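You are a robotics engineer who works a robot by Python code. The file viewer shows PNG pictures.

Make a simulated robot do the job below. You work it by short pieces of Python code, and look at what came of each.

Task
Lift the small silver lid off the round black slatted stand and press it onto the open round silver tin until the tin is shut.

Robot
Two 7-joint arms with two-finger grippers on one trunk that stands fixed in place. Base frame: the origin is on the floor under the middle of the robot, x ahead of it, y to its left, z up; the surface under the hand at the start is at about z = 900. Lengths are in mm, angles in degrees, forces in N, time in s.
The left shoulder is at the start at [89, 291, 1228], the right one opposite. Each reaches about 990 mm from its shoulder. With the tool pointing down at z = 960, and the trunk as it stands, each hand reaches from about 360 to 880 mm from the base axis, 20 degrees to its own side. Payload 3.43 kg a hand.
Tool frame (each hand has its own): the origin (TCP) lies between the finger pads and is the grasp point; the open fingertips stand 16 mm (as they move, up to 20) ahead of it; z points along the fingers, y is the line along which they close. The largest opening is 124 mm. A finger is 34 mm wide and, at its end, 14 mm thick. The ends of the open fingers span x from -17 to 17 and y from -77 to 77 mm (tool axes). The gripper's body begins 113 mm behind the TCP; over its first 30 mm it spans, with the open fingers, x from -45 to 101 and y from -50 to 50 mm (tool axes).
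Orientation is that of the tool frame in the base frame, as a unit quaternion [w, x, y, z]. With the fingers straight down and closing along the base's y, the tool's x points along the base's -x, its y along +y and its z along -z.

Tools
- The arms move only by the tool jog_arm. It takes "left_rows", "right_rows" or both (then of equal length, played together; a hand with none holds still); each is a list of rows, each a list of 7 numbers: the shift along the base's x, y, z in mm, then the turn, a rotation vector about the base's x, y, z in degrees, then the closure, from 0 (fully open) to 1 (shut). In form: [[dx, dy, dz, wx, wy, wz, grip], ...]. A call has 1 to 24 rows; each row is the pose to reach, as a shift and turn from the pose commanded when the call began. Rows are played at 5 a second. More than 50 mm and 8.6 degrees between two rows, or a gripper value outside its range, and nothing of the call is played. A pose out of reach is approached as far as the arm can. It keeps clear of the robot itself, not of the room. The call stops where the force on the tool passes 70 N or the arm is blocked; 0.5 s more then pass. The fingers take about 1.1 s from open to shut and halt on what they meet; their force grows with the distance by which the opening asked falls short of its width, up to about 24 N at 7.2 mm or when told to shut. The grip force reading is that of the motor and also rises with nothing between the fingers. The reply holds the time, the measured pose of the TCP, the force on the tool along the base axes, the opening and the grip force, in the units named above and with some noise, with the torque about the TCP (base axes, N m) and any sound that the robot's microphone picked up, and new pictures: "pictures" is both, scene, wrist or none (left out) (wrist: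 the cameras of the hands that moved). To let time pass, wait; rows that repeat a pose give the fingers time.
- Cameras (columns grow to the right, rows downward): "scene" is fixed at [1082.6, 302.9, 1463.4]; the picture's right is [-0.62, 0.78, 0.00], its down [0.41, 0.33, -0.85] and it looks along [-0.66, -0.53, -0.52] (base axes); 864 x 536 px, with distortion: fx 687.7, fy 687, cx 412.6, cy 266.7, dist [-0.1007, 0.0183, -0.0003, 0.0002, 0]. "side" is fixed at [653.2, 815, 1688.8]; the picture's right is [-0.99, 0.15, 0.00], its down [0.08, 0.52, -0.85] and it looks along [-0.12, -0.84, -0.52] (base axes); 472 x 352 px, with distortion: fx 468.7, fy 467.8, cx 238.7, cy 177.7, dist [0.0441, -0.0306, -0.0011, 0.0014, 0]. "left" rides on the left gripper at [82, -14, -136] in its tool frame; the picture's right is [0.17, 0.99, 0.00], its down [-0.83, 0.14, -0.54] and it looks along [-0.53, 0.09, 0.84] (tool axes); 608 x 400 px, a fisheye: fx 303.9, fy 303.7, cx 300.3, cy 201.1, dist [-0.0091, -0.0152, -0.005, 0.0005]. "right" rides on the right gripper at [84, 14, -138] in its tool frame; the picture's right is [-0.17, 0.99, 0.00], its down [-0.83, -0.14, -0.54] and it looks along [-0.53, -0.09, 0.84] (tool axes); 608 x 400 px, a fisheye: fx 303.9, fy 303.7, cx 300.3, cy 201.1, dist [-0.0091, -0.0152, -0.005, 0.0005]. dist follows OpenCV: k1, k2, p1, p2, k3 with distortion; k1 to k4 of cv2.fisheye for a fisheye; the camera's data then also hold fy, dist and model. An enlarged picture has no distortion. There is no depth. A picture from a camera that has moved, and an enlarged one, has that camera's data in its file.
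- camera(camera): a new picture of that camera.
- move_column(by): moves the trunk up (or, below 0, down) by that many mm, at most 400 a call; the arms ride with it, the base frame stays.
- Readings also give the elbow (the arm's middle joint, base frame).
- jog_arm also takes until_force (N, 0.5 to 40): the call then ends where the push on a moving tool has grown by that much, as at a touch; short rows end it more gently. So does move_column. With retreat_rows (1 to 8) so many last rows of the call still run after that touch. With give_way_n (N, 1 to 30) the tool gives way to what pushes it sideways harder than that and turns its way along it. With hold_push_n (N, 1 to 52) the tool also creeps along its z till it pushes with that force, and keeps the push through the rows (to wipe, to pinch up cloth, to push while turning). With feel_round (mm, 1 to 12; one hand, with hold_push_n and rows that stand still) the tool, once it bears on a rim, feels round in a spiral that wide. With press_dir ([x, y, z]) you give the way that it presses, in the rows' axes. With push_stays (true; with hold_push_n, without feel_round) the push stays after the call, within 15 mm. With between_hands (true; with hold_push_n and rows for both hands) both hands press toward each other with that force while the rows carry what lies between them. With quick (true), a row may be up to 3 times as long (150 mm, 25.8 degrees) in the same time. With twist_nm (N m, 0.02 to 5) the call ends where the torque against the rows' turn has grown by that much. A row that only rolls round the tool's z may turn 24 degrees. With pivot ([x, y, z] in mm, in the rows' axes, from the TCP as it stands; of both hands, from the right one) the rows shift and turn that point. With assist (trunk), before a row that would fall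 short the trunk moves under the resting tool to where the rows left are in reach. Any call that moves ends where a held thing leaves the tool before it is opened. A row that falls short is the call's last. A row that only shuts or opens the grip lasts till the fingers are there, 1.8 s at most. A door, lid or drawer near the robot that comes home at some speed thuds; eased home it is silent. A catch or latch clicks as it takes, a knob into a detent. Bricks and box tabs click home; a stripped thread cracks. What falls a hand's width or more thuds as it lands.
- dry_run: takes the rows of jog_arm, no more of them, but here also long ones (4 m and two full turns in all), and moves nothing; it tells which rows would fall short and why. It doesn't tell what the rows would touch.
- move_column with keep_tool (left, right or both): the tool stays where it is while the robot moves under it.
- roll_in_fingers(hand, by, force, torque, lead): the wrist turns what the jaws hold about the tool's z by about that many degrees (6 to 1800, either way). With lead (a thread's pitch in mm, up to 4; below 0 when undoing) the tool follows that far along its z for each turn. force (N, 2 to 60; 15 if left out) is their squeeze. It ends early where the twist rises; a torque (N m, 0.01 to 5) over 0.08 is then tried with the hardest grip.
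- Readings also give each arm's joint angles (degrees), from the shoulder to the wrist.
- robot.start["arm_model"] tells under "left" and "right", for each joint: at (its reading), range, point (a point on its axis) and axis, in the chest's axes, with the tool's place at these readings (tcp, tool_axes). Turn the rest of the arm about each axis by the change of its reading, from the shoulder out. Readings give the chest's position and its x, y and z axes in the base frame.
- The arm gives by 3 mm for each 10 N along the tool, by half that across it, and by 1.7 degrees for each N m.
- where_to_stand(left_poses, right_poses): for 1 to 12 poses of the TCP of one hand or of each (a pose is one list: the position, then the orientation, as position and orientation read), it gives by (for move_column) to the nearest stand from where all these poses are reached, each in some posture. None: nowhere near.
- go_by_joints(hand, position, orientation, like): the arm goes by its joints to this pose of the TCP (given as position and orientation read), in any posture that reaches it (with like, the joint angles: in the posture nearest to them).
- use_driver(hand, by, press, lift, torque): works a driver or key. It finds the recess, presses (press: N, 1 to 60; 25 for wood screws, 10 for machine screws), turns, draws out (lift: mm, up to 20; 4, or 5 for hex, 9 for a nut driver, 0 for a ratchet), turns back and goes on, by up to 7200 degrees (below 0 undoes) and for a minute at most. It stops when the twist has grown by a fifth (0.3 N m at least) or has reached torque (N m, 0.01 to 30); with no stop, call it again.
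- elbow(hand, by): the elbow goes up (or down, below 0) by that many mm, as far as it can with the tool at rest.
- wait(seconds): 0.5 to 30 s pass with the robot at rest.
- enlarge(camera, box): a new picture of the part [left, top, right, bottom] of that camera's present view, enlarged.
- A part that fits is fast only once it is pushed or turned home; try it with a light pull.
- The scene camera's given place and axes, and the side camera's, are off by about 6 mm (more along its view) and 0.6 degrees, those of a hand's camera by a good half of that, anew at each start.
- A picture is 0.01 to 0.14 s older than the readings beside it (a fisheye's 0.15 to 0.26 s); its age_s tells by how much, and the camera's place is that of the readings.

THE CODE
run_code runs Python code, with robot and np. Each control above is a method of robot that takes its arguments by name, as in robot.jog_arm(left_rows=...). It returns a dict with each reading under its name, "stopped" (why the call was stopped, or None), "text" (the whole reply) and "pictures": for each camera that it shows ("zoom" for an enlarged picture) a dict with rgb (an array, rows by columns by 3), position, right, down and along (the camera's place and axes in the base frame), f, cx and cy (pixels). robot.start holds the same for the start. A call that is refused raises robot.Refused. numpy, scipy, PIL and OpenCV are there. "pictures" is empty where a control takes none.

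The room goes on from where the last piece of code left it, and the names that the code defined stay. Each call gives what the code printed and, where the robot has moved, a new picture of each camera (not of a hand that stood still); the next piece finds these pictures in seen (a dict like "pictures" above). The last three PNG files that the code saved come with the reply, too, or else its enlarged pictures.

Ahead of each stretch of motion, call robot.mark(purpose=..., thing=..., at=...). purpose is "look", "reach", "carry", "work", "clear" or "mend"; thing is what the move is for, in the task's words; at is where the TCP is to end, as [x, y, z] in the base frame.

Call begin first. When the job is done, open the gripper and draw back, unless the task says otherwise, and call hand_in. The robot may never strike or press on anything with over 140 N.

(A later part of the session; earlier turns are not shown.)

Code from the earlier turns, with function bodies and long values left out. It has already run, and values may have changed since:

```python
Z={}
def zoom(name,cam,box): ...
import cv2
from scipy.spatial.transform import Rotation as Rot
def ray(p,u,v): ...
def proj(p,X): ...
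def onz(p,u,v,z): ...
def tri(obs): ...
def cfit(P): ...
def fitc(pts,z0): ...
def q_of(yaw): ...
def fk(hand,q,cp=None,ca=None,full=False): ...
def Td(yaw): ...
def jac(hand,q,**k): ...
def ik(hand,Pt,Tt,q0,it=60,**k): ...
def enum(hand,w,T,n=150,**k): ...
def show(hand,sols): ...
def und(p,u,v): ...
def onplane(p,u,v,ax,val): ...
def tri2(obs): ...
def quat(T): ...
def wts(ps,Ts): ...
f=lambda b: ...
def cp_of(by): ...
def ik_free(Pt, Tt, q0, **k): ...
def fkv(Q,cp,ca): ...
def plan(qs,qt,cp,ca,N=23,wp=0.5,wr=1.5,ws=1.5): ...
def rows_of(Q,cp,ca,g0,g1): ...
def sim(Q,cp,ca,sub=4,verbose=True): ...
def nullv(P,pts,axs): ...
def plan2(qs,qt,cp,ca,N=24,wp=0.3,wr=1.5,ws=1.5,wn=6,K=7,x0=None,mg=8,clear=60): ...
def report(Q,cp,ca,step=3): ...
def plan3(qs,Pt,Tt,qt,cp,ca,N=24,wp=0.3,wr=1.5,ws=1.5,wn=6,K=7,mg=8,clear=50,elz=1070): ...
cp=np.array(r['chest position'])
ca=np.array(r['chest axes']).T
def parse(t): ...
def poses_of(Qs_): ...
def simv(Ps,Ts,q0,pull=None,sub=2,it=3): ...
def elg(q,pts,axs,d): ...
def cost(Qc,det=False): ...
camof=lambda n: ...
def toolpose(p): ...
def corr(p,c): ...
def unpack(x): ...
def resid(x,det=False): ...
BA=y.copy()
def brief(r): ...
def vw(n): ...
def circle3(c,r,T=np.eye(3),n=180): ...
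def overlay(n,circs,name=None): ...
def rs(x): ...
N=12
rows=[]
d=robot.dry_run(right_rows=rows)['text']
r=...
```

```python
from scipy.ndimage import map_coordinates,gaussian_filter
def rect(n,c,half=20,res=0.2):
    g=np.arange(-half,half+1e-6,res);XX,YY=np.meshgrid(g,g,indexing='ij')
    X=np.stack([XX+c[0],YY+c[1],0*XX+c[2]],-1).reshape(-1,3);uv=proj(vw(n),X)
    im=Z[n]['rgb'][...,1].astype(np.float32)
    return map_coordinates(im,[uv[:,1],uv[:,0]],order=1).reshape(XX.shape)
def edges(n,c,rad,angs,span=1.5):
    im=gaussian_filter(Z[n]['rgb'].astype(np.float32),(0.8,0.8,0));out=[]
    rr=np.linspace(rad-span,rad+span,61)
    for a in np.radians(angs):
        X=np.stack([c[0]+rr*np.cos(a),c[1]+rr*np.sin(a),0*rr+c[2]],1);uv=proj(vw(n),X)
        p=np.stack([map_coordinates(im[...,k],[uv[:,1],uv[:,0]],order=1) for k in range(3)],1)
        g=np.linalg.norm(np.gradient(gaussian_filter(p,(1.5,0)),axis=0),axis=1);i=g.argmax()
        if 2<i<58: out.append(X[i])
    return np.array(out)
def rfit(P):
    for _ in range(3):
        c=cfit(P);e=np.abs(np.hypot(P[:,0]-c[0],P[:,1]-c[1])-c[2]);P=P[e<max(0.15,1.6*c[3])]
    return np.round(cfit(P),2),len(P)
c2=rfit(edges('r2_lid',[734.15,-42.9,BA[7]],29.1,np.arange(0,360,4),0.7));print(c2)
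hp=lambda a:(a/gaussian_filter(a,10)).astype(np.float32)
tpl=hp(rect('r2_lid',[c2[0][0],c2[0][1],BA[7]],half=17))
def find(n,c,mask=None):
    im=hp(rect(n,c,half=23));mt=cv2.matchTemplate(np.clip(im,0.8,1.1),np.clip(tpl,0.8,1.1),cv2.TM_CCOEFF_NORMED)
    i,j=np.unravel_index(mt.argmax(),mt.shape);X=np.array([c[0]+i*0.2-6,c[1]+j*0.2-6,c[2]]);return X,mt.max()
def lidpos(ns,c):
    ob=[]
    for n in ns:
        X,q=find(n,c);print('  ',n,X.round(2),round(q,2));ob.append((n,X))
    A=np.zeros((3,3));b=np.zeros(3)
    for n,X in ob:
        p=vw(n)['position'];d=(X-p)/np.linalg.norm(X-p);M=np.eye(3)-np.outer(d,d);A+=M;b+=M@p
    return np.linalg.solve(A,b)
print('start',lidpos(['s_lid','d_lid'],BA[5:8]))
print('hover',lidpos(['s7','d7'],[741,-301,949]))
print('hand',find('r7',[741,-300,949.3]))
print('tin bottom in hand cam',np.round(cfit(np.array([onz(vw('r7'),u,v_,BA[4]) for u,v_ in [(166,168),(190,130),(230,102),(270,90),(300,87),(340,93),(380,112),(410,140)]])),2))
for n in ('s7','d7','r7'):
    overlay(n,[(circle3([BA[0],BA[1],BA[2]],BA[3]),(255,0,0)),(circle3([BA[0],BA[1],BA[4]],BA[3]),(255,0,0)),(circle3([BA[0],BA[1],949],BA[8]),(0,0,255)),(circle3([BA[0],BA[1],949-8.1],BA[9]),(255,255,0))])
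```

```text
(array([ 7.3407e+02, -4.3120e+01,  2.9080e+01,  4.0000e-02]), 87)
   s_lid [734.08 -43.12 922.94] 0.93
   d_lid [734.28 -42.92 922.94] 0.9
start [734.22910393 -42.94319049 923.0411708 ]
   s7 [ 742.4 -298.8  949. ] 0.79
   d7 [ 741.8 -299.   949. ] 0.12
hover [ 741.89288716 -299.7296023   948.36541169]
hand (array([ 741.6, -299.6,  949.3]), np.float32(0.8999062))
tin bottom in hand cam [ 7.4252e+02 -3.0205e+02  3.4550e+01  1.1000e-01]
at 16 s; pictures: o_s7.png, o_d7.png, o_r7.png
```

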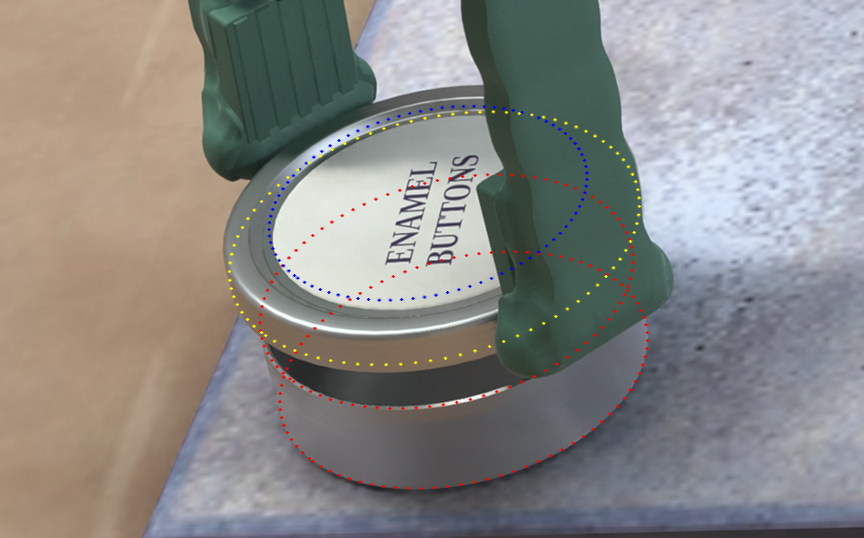

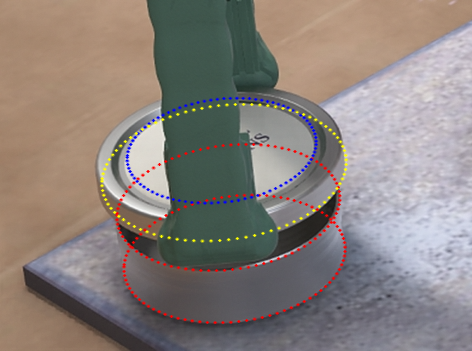

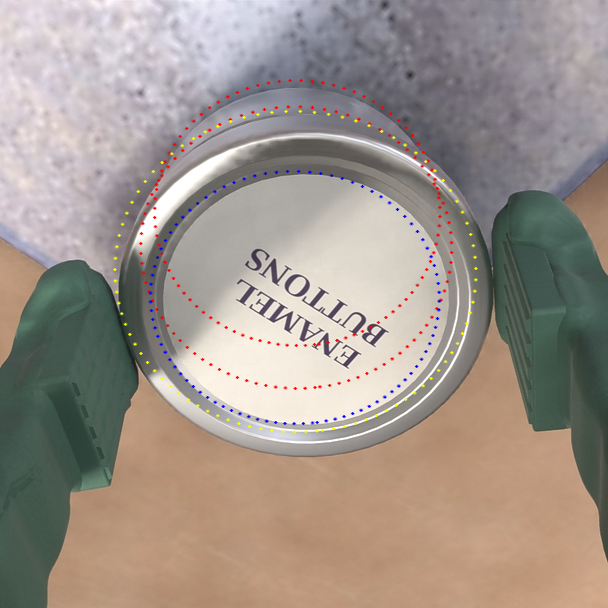

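```python
robot.mark(purpose='carry',thing='small silver lid',at=[741.2,-303.1,954])
r=robot.jog_arm(right_rows=[[-0.3,-1.2,-3,0,0,0,0.5],[-0.6,-2.4,-6,0,0,0,0.5],[-0.6,-2.4,-8,0,0,0,0.5]]);brief(r)
def look(k):
    zoom('r%d'%k,'right',[200,85,400,285]);P_=toolpose(Z['r%d'%k])[0];print(P_)
    zoom('s%d'%k,'scene',[135,325,240,410])
    zoom('d%d'%k,'side',[126,181,178,220]);return P_
P_=look(8)
zl=P_[2]-15.7
print(find('s8',[741,-302,zl]),find('r8',[741,-302,P_[2]-14.9]),BA[:3])
def ov(k,zl,c=None):
    c=BA[:2] if c is None else c
    for n in ('s%d'%k,'d%d'%k,'r%d'%k):
        overlay(n,[(circle3([*c,BA[4]],BA[3]),(255,0,0)),(circle3([*c,zl],BA[8]),(0,0,255)),(circle3([*c,zl-8.1],BA[9]),(255,255,0))])
ov(8,zl)
```

```text
stopped None
time_s: 16.6
right_position: [743.1, -303.5, 953.3]
right_orientation: [0.001, 0.0, 1.0, -0.002]
right_force: [0.7, 0.6, -0.1]
right_ft_torque: [0.0, -0.02, -0.02]
right_gripper_width: 78.5
right_finger_force: 23.8
right_joint angles: [81.9, -1.6, 13.8, 55.2, -33.6, -112.7, 24.6]
right_elbow: [408.2, -285.6, 1110.3]
right joints allow a turn about the tool's z of: [250.0, 0.0]
chest position: [56.6, -0.0, 1312.1]
r8 {'position': array([ 658.7, -287.6, 1093.9]), 'right': array([ 0.1649,  0.9863, -0.0036]), 'down': array([ 0.8305, -0.1369,  0.54  ]), 'along': array([ 0.5321, -0.092 , -0.8417]), 'f': 840.6, 'cx': 304.8, 'cy': 356.2, 'age_s': 0.214, 'rgb': (608, 608, 3)}
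[ 742.6133903  -302.06941982  955.89572898]
s8 {'position': array([1082.6,  302.9, 1463.4]), 'right': array([-0.625 ,  0.7806,  0.    ]), 'down': array([ 0.4092,  0.3276, -0.8516]), 'along': array([-0.6648, -0.5323, -0.5241]), 'f': 4211.5, 'cx': 1832.9, 'cy': -360.3, 'age_s': 0.079, 'rgb': (538, 864, 3)}
d8 {'position': array([ 653.2,  815. , 1688.8]), 'right': array([-0.9893,  0.1462,  0.    ]), 'down': array([ 0.0765,  0.5174, -0.8523]), 'along': array([-0.1246, -0.8432, -0.523 ]), 'f': 4212.6, 'cx': 1014.7, 'cy': -29.8, 'age_s': 0.063, 'rgb': (351, 472, 3)}
(array([ 741.4       , -301.        ,  940.19572898]), np.float32(0.78766686)) (array([ 742.        , -302.2       ,  940.99572898]), np.float32(0.92210364)) [ 741.14917368 -301.83829697  927.49837861]
at 17 s; pictures: scene, right, side, o_s8.png, o_d8.png, o_r8.png
```

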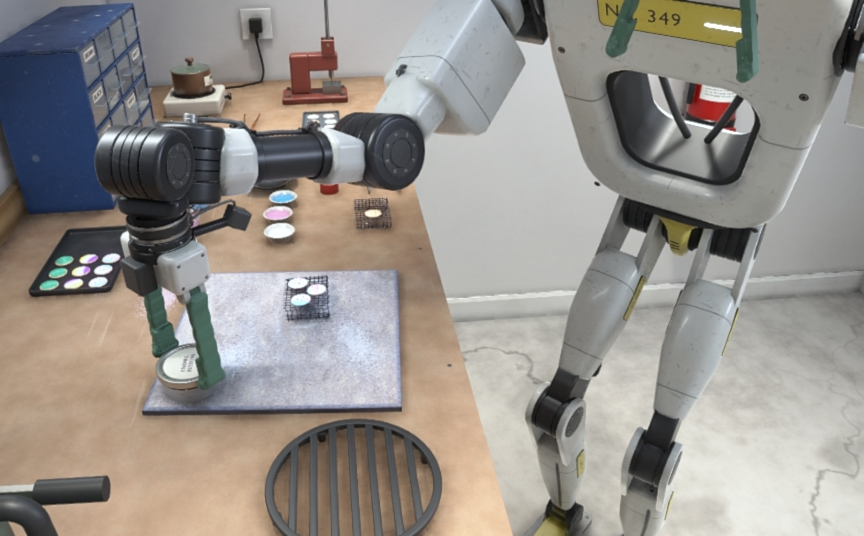

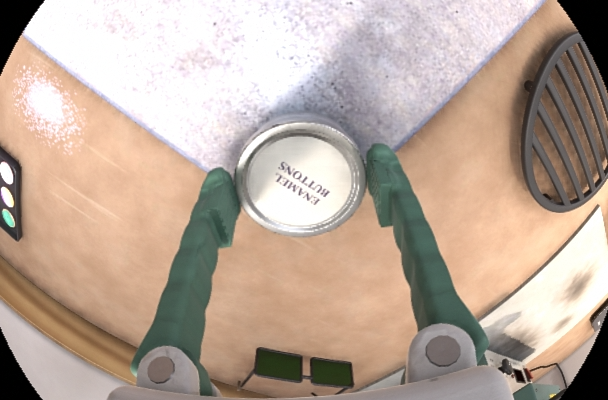

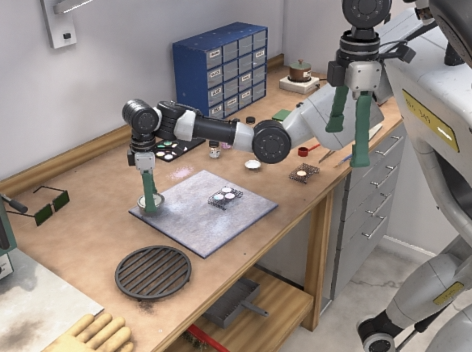

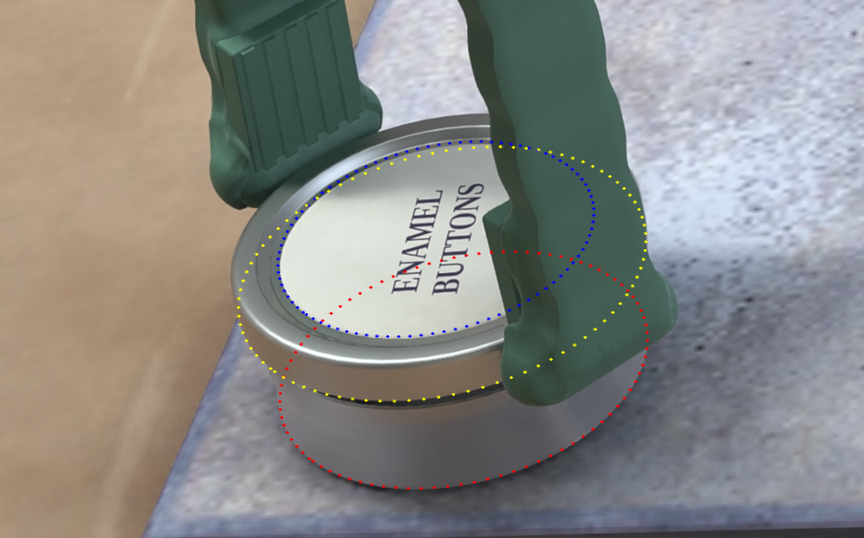

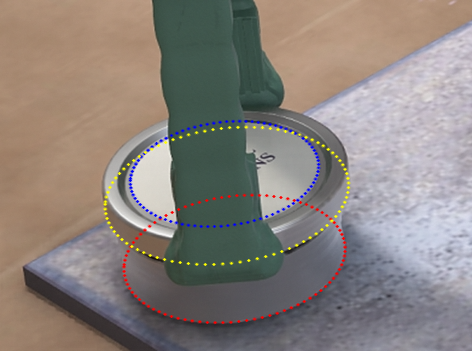

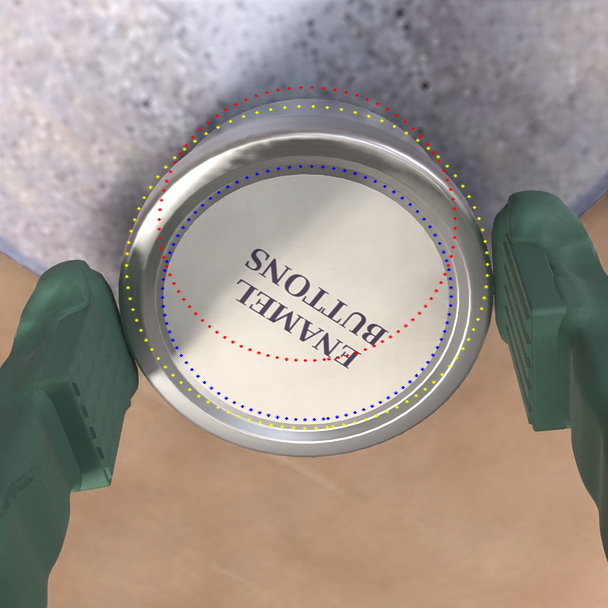

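```python
robot.mark(purpose='work',thing='small silver lid onto the round silver tin',at=[742,-303.5,943])
r=robot.jog_arm(right_rows=[[0,-0.1,-1.2*i,0,0,0,0.5] for i in range(1,13)],until_force=8);brief(r)
P_=look(9)
zl=P_[2]-15.7
print(find('s9',[741,-302,zl]),find('r9',[741,-302,P_[2]-14.9]),BA[:3])
```

```text
stopped stopped in row 11 (right hand): the force on the tool changed by as much as was asked; the commanded pose now lies on the row's line, as far along as the tool got
time_s: 19.4
right_position: [742.1, -301.3, 945.8]
right_orientation: [0.001, 0.0, 1.0, -0.002]
right_force: [0.0, 0.0, 2.3]
right_ft_torque: [0.03, 0.02, 0.0]
right_gripper_width: 78.5
right_finger_force: 23.5
right_joint angles: [81.4, -1.3, 13.3, 54.6, -33.4, -111.6, 24.7]
right_elbow: [407.1, -289.7, 1105.9]
right joints allow a turn about the tool's z of: [250.0, 0.0]
chest position: [56.4, 0.8, 1312.3]
stopped in row 11 (right hand): the force on the tool changed by as much as was asked; the commanded pose now lies on the row's line, as far along as the tool got
r9 {'position': array([ 658. , -288. , 1084.2]), 'right': array([ 0.1643,  0.9864, -0.0021]), 'down': array([ 0.8297, -0.137 ,  0.5412]), 'along': array([ 0.5336, -0.0906, -0.8409]), 'f': 840.6, 'cx': 304.8, 'cy': 356.2, 'age_s': 0.193, 'rgb': (608, 608, 3)}
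[ 742.15457987 -302.24420231  946.31922038]
s9 {'position': array([1082.6,  302.9, 1463.4]), 'right': array([-0.625 ,  0.7806,  0.    ]), 'down': array([ 0.4092,  0.3276, -0.8516]), 'along': array([-0.6648, -0.5323, -0.5241]), 'f': 4211.5, 'cx': 1832.9, 'cy': -360.3, 'age_s': 0.09, 'rgb': (538, 864, 3)}
d9 {'position': array([ 653.2,  815. , 1688.8]), 'right': array([-0.9893,  0.1462,  0.    ]), 'down': array([ 0.0765,  0.5174, -0.8523]), 'along': array([-0.1246, -0.8432, -0.523 ]), 'f': 4212.6, 'cx': 1014.7, 'cy': -29.8, 'age_s': 0.075, 'rgb': (351, 472, 3)}
(array([ 740.4       , -302.        ,  930.61922038]), np.float32(0.8016918)) (array([ 741.6       , -302.4       ,  931.41922038]), np.float32(0.87166524)) [ 741.14917368 -301.83829697  927.49837861]
at 19 s; pictures: scene, right, side, r9.png, s9.png, d9.png
```

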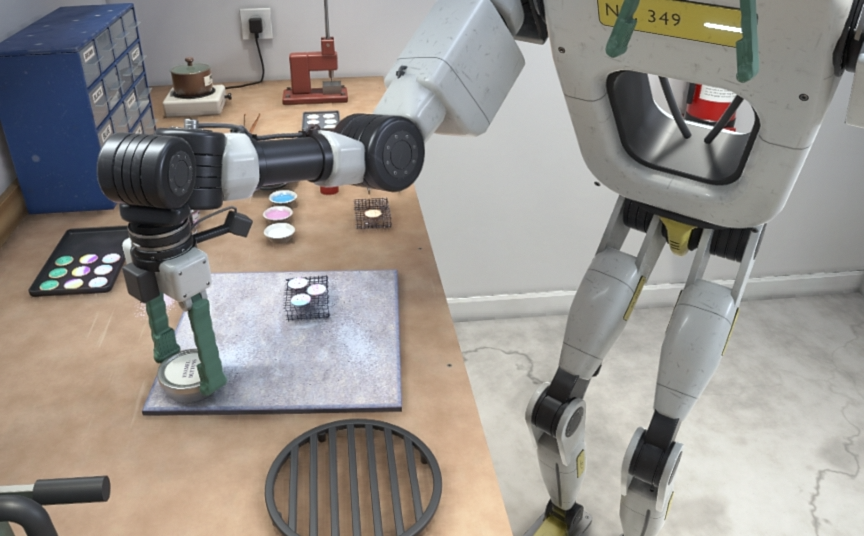

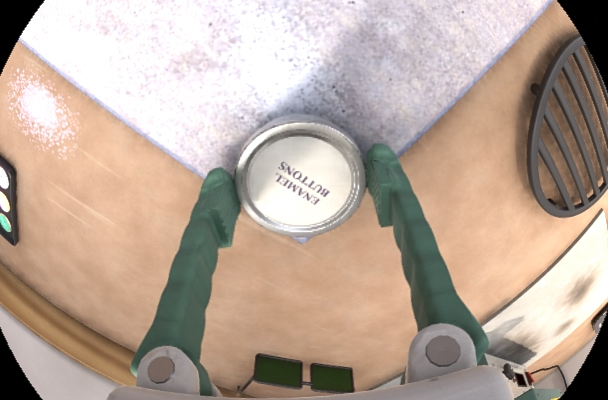

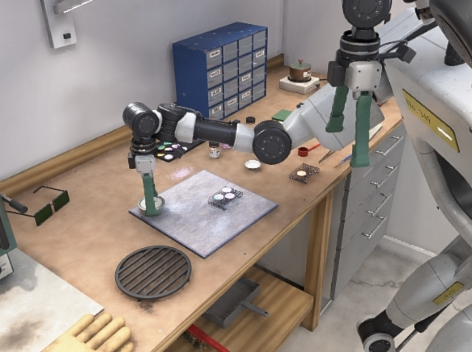

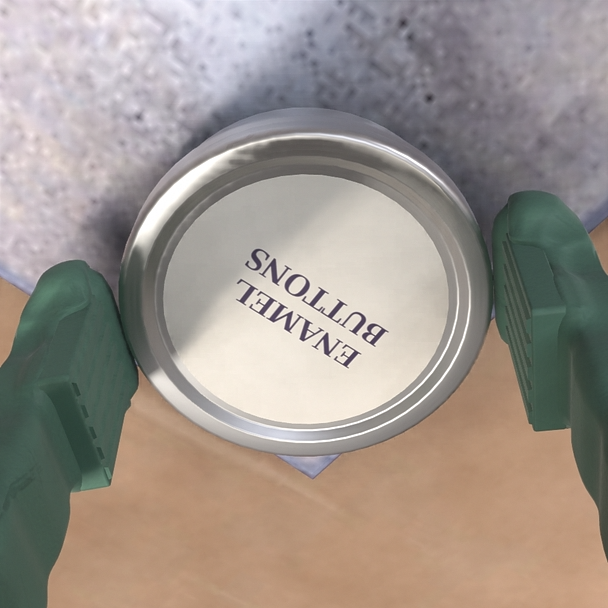

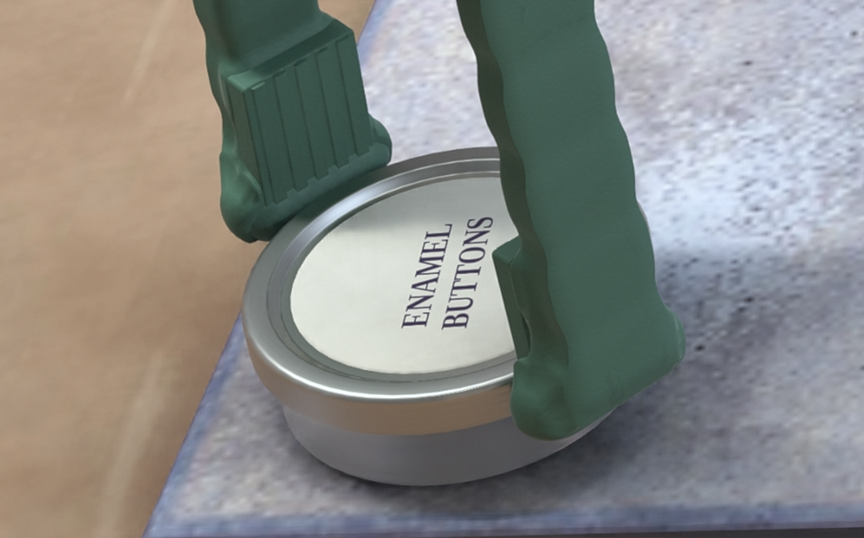

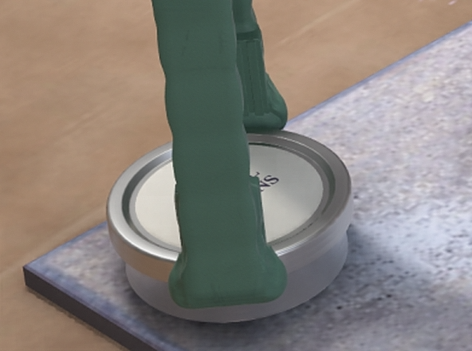

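```python
robot.mark(purpose='work',thing='small silver lid onto the round silver tin',at=[742,-302,942])
r=robot.jog_arm(right_rows=[[0,0,-1.4*i,0,0,0,0.5] for i in range(1,11)],until_force=26);brief(r)
P_=look(10)
zl=P_[2]-15.7
print(find('s10',[741,-302,zl]),find('r10',[741,-302,P_[2]-14.9]),BA[:3])
```

```text
stopped None
time_s: 21.6
right_position: [743.0, -301.1, 944.2]
right_orientation: [0.005, -0.001, 1.0, -0.002]
right_force: [-1.3, 1.0, 23.7]
right_ft_torque: [0.06, 0.08, 0.0]
right_gripper_width: 78.5
right_finger_force: 23.5
right_joint angles: [81.2, -1.1, 12.9, 54.5, -33.3, -110.7, 24.6]
right_elbow: [407.3, -286.9, 1103.4]
right joints allow a turn about the tool's z of: [240.0, -30.0]
chest position: [53.9, 1.4, 1311.7]
heard: snap
r10 {'position': array([ 656.8, -286.4, 1082.7]), 'right': array([ 0.1653,  0.9862, -0.003 ]), 'down': array([ 0.8248, -0.1366,  0.5486]), 'along': array([ 0.5406, -0.0931, -0.8361]), 'f': 840.6, 'cx': 304.8, 'cy': 356.2, 'age_s': 0.21, 'rgb': (608, 608, 3)}
[ 742.11491757 -301.0515119   945.57706961]
s10 {'position': array([1082.6,  302.9, 1463.4]), 'right': array([-0.625 ,  0.7806,  0.    ]), 'down': array([ 0.4092,  0.3276, -0.8516]), 'along': array([-0.6648, -0.5323, -0.5241]), 'f': 4211.5, 'cx': 1832.9, 'cy': -360.3, 'age_s': 0.075, 'rgb': (538, 864, 3)}
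d10 {'position': array([ 653.2,  815. , 1688.8]), 'right': array([-0.9893,  0.1462,  0.    ]), 'down': array([ 0.0765,  0.5174, -0.8523]), 'along': array([-0.1246, -0.8432, -0.523 ]), 'f': 4212.6, 'cx': 1014.7, 'cy': -29.8, 'age_s': 0.06, 'rgb': (351, 472, 3)}
(array([ 740.8       , -301.2       ,  929.87706961]), np.float32(0.7735993)) (array([ 741.6       , -301.2       ,  930.67706961]), np.float32(0.91292834)) [ 741.14917368 -301.83829697  927.49837861]
at 22 s; pictures: scene, side, r10.png, s10.png, d10.png
```

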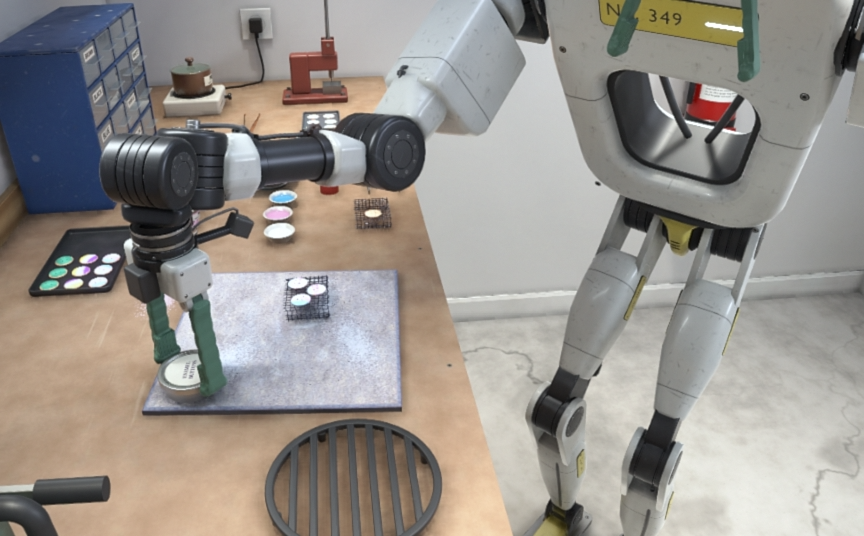

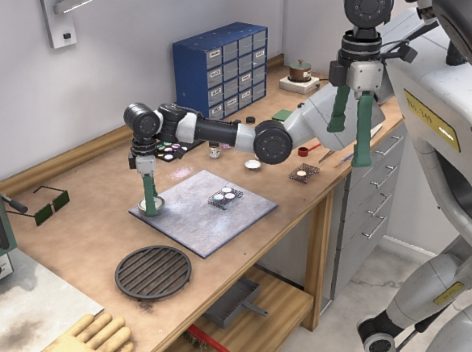

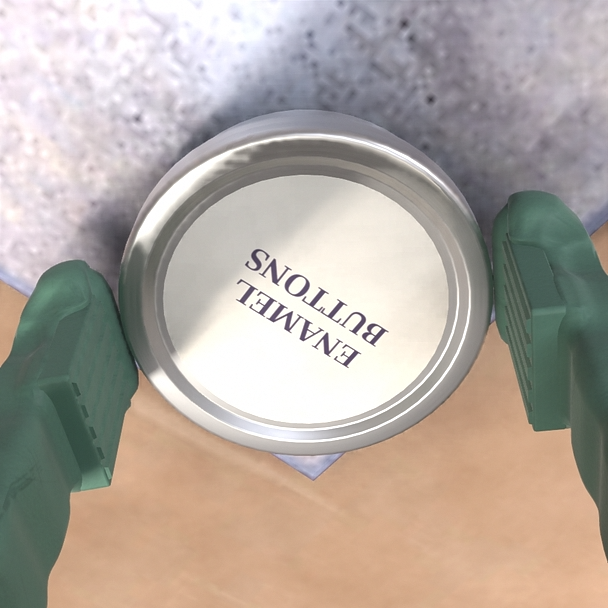

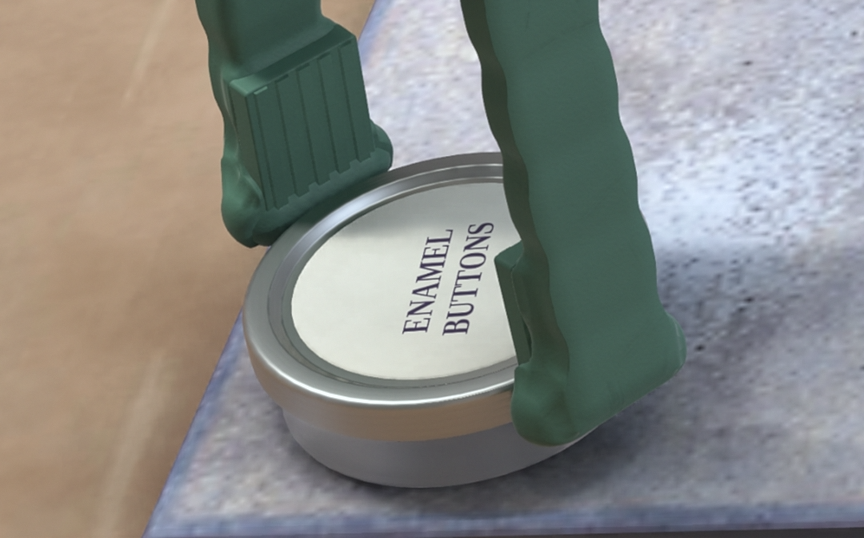

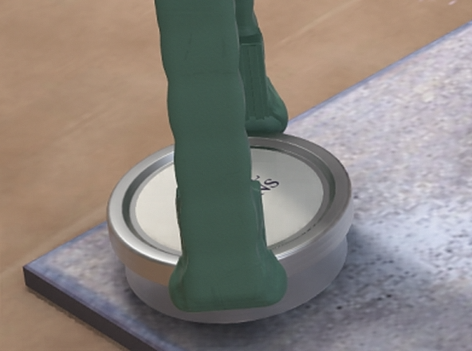

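```python
robot.mark(purpose='work',thing='small silver lid (light pull to check it holds)',at=[742,-302,949])
r=robot.jog_arm(right_rows=[[0,0,z,0,0,0,0.5] for z in (5,10,14,17,19)]);brief(r)
P_=look(11)
zl=P_[2]-15.7
print(find('s11',[741,-302,zl]),find('r11',[741,-302,P_[2]-14.9]),BA[:3])
```

```text
stopped None
time_s: 22.9
right_position: [742.6, -302.8, 950.7]
right_orientation: [0.001, 0.0, 1.0, -0.002]
right_force: [0.2, -0.5, -0.9]
right_ft_torque: [0.0, 0.03, 0.02]
right_gripper_width: 78.5
right_finger_force: 23.2
right_joint angles: [81.6, -1.4, 13.4, 55.0, -33.0, -112.1, 24.3]
right_elbow: [408.2, -291.0, 1106.9]
right joints allow a turn about the tool's z of: [250.0, 0.0]
chest position: [57.5, -0.3, 1313.2]
r11 {'position': array([ 657.9, -285.9, 1089.1]), 'right': array([ 0.1633,  0.9866, -0.0017]), 'down': array([ 0.8297, -0.1365,  0.5411]), 'along': array([ 0.5336, -0.0897, -0.8409]), 'f': 840.6, 'cx': 304.8, 'cy': 356.2, 'age_s': 0.201, 'rgb': (608, 608, 3)}
[ 742.06681609 -300.00195071  951.21206704]
s11 {'position': array([1082.6,  302.9, 1463.4]), 'right': array([-0.625 ,  0.7806,  0.    ]), 'down': array([ 0.4092,  0.3276, -0.8516]), 'along': array([-0.6648, -0.5323, -0.5241]), 'f': 4211.5, 'cx': 1832.9, 'cy': -360.3, 'age_s': 0.099, 'rgb': (538, 864, 3)}
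d11 {'position': array([ 653.2,  815. , 1688.8]), 'right': array([-0.9893,  0.1462,  0.    ]), 'down': array([ 0.0765,  0.5174, -0.8523]), 'along': array([-0.1246, -0.8432, -0.523 ]), 'f': 4212.6, 'cx': 1014.7, 'cy': -29.8, 'age_s': 0.084, 'rgb': (351, 472, 3)}
(array([ 740.8       , -301.6       ,  935.51206704]), np.float32(0.77621377)) (array([ 741.4       , -300.        ,  936.31206704]), np.float32(0.8813251)) [ 741.14917368 -301.83829697  927.49837861]
at 23 s; pictures: scene, right, side, r11.png, s11.png, d11.png
```

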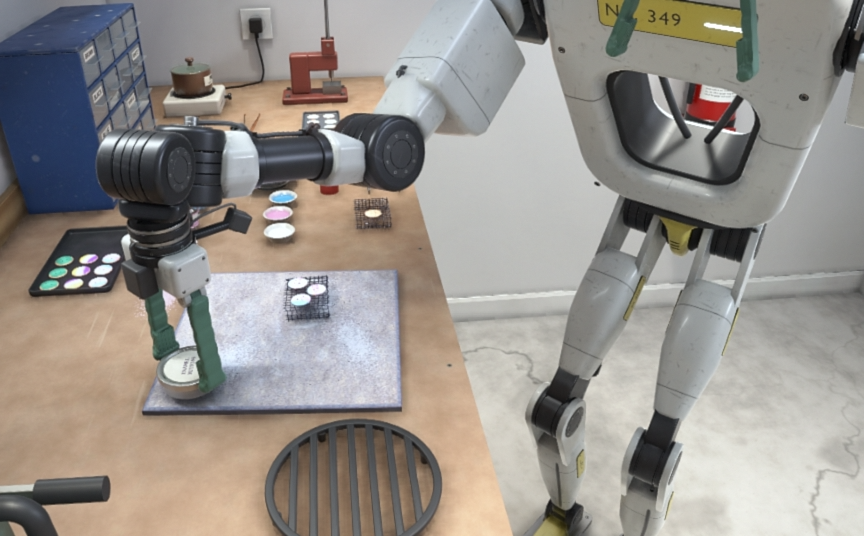

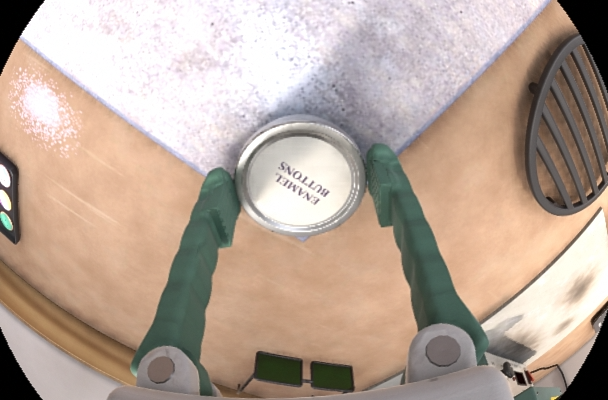

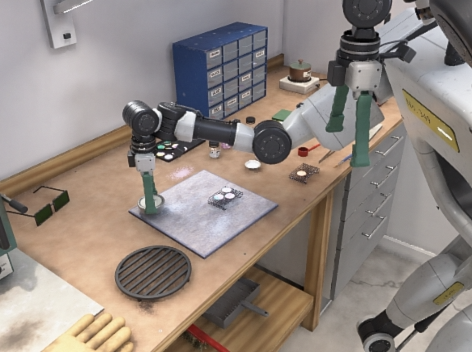

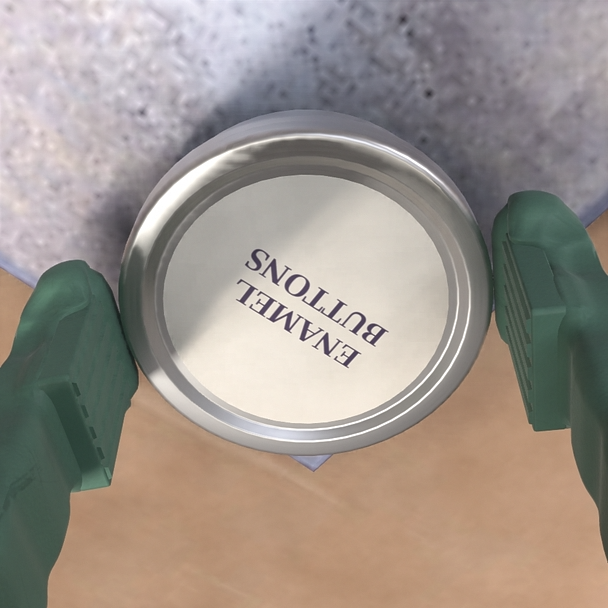

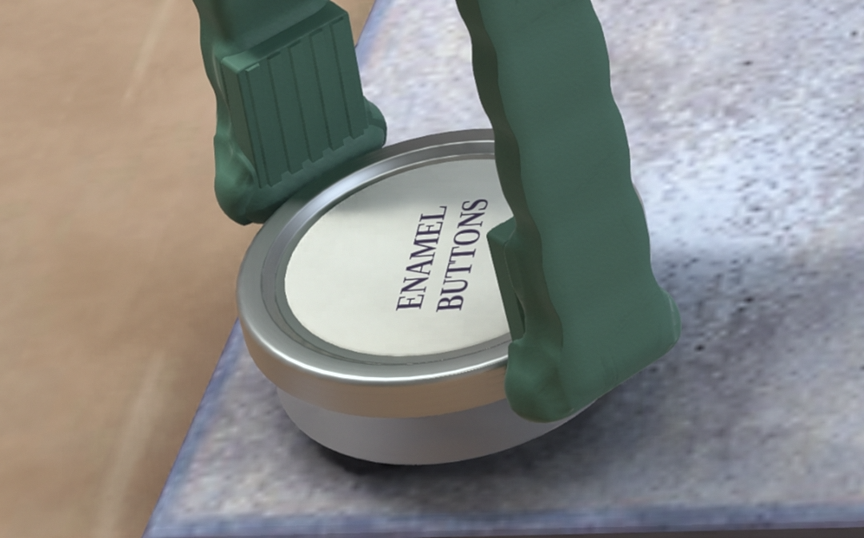

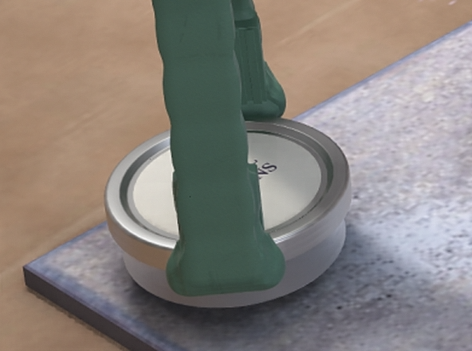

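```python
robot.mark(purpose='carry',thing='shut round silver tin',at=[742.5,-302,944.5])
r=robot.jog_arm(right_rows=[[0,0,-z,0,0,0,0.5] for z in (2,4,5.5,7,8.2,9.4,10.6)],until_force=4);brief(r)
ret=[[0,0,0,0,0,0,0.33],[0,0,0,0,0,0,0.22],[0,0,4,0,0,0,0.12],[0,0,16,0,0,0,0.04],[0,0,34,0,-3,0,0],[-1,0,55,0,-9,0,0],[-3,0,76,0,-16,0,0],[-6,0,95,0,-23,0,0],[-9,0,108,0,-29,0,0],[-10,0,114,0,-32,0,0]]
print(robot.dry_run(right_rows=ret)['text'])
q=np.array(r['right_joint angles']);Pn=np.array(r['right_position'])
for w in ret:
    q,e,pts=ik('right',Pn+w[:3],Rot.from_rotvec(np.radians(w[3:6])).as_matrix()@Td(0),q,cp=cp,ca=ca);print(q.round(),round(e,1),pts[3].round())
```

```text
stopped stopped in row 6 (right hand): the force on the tool changed by as much as was asked; the commanded pose now lies on the row's line, as far along as the tool got
time_s: 24.6
right_position: [741.6, -301.4, 944.8]
right_orientation: [0.001, 0.0, 1.0, -0.002]
right_force: [0.2, -0.1, 0.6]
right_ft_torque: [0.01, -0.01, 0.01]
right_gripper_width: 78.5
right_finger_force: 23.0
right_joint angles: [81.3, -1.2, 13.0, 54.6, -32.9, -111.3, 24.3]
right_elbow: [404.6, -288.1, 1104.7]
right joints allow a turn about the tool's z of: [250.0, 0.0]
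chest position: [57.6, -0.4, 1313.2]
stopped in row 6 (right hand): the force on the tool changed by as much as was asked; the commanded pose now lies on the row's line, as far along as the tool got
right hand would fall short: row 5, 6, 7, 8, 9, 10 (row 5: the arm would meet the robot's body; short by 16.0 mm and 3.0 degrees; another posture of the arm reaches the last pose; with assist the robot looks for a place from which the rows are in reach)
[  81.   -1.   13.   55.  -33. -112.   24.] 0.0 [ 406. -289. 1104.]
[  81.   -1.   13.   55.  -33. -112.   24.] 0.0 [ 406. -289. 1104.]
[  82.   -2.   14.   55.  -33. -112.   24.] 0.0 [ 407. -288. 1106.]
[  82.   -2.   14.   56.  -33. -114.   24.] 0.0 [ 409. -286. 1110.]
[  81.   -3.   14.   62.  -30. -115.   21.] 0.1 [ 403. -281. 1101.]
[  77.   -3.   12.   72.  -25. -115.   16.] 0.0 [ 391. -276. 1082.]
[  74.   -4.   13.   81.  -26. -114.   15.] 0.0 [ 379. -269. 1066.]
[  71.   -5.   13.   89.  -27. -112.   15.] 0.0 [ 366. -262. 1051.]
[  69.   -6.   13.   96.  -28. -109.   15.] 0.0 [ 354. -258. 1038.]
[  67.   -6.   14.   98.  -28. -107.   15.] 0.0 [ 347. -256. 1032.]
at 25 s; pictures: scene, right, side
```

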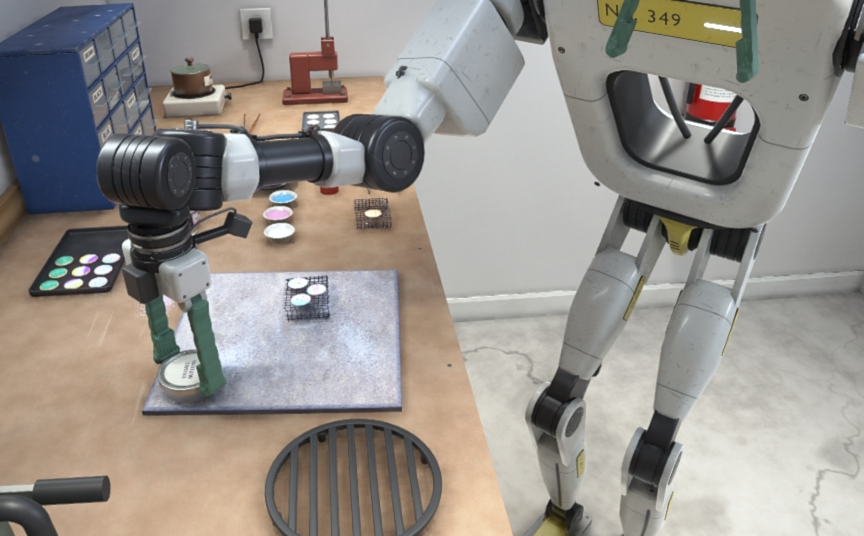

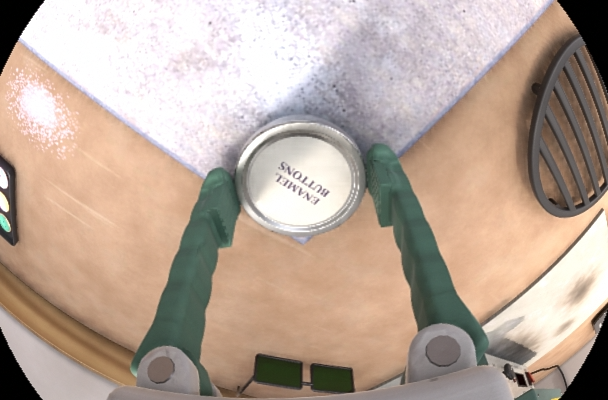

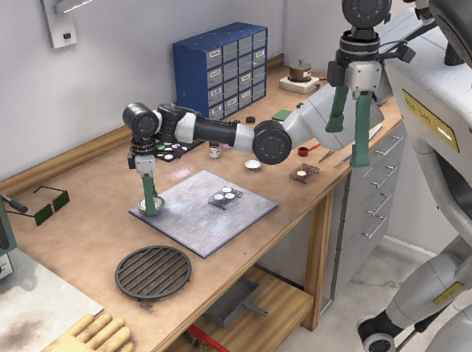

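```python
ret=[[0,0,0,0,0,0,0.33],[0,0,0,0,0,0,0.22]]+[[0.5*z,0,z,0,-0.14*z,0,g] for z,g in ((4,0.14),(15,0.06),(34,0),(58,0),(82,0),(102,0),(115,0),(120,0))]
d=robot.dry_run(right_rows=ret)['text'];print(d)
if d.startswith('every'):
    robot.mark(purpose='clear',thing='shut round silver tin',at=[802,-301.5,1065])
    r=robot.jog_arm(right_rows=ret);brief(r)
    zoom('s12','scene',[130,325,250,425]);zoom('d12','side',[122,185,182,230])
    print(lidpos(['s12','d12'],[741,-302,929.3]))
```

```text
every row is in reach
stopped None
time_s: 27.5
right_position: [801.5, -303.6, 1065.3]
right_orientation: [0.145, 0.0, 0.989, 0.002]
right_force: [0.0, -0.1, 0.3]
right_ft_torque: [0.02, 0.02, -0.03]
right_gripper_width: 123.8
right_finger_force: 0.0
right_joint angles: [87.0, -1.5, 12.6, 62.6, -32.6, -107.9, 23.0]
right_elbow: [427.2, -287.5, 1138.3]
right joints allow a turn about the tool's z of: [240.0, -240.0]
chest position: [57.7, -0.4, 1313.2]
s12 {'position': array([1082.6,  302.9, 1463.4]), 'right': array([-0.625 ,  0.7806,  0.    ]), 'down': array([ 0.4092,  0.3276, -0.8516]), 'along': array([-0.6648, -0.5323, -0.5241]), 'f': 3574.6, 'cx': 1608.9, 'cy': -305.4, 'age_s': 0.065, 'rgb': (538, 864, 3)}
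d12 {'position': array([ 653.2,  815. , 1688.8]), 'right': array([-0.9893,  0.1462,  0.    ]), 'down': array([ 0.0765,  0.5174, -0.8523]), 'along': array([-0.1246, -0.8432, -0.523 ]), 'f': 3647.4, 'cx': 909.9, 'cy': -57.2, 'age_s': 0.05, 'rgb': (351, 472, 3)}
   s12 [ 740.8 -302.4  929.3] 0.94
   d12 [ 741.2 -302.8  929.3] 0.84
[ 741.14050612 -301.7908628   929.91671776]
at 28 s; pictures: scene, right, side, s12.png, d12.png
```

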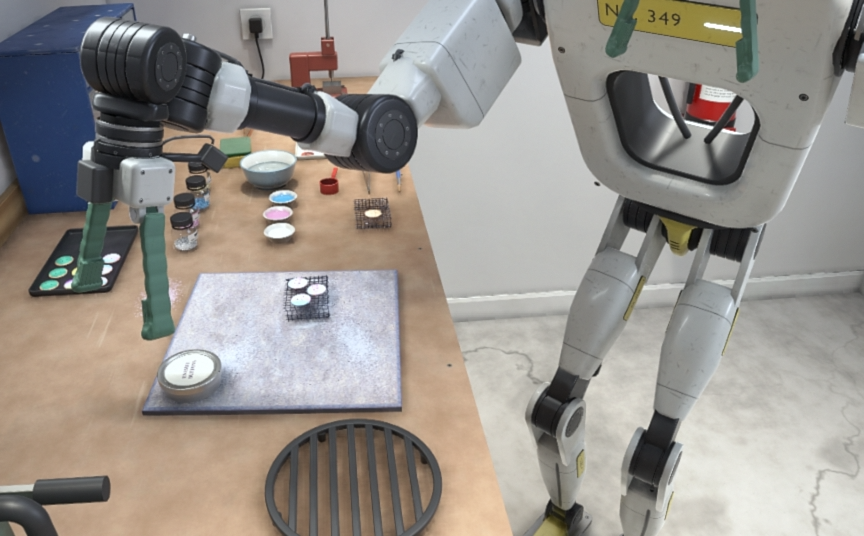

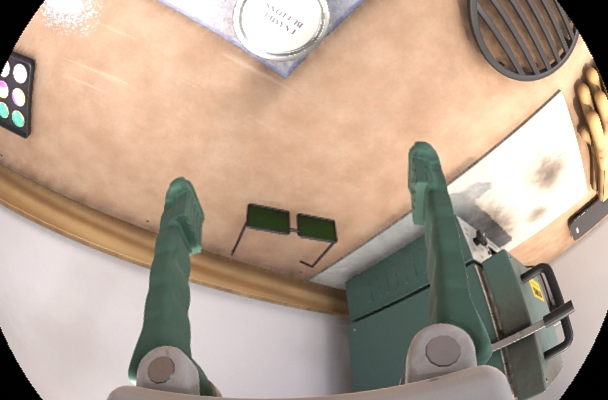

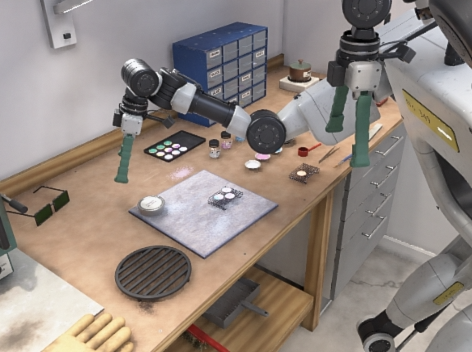

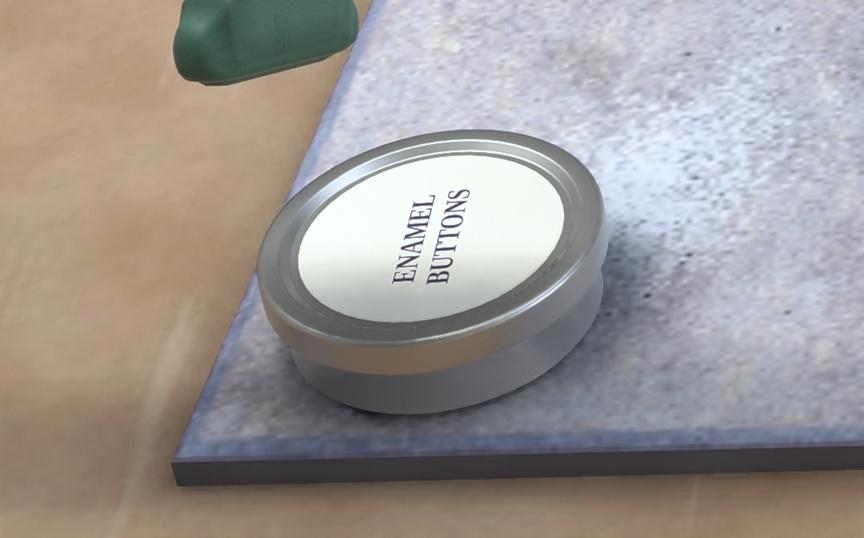

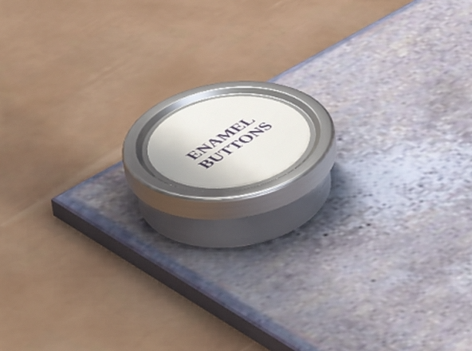

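Request:
hand_in()

```text
Handed in.
```

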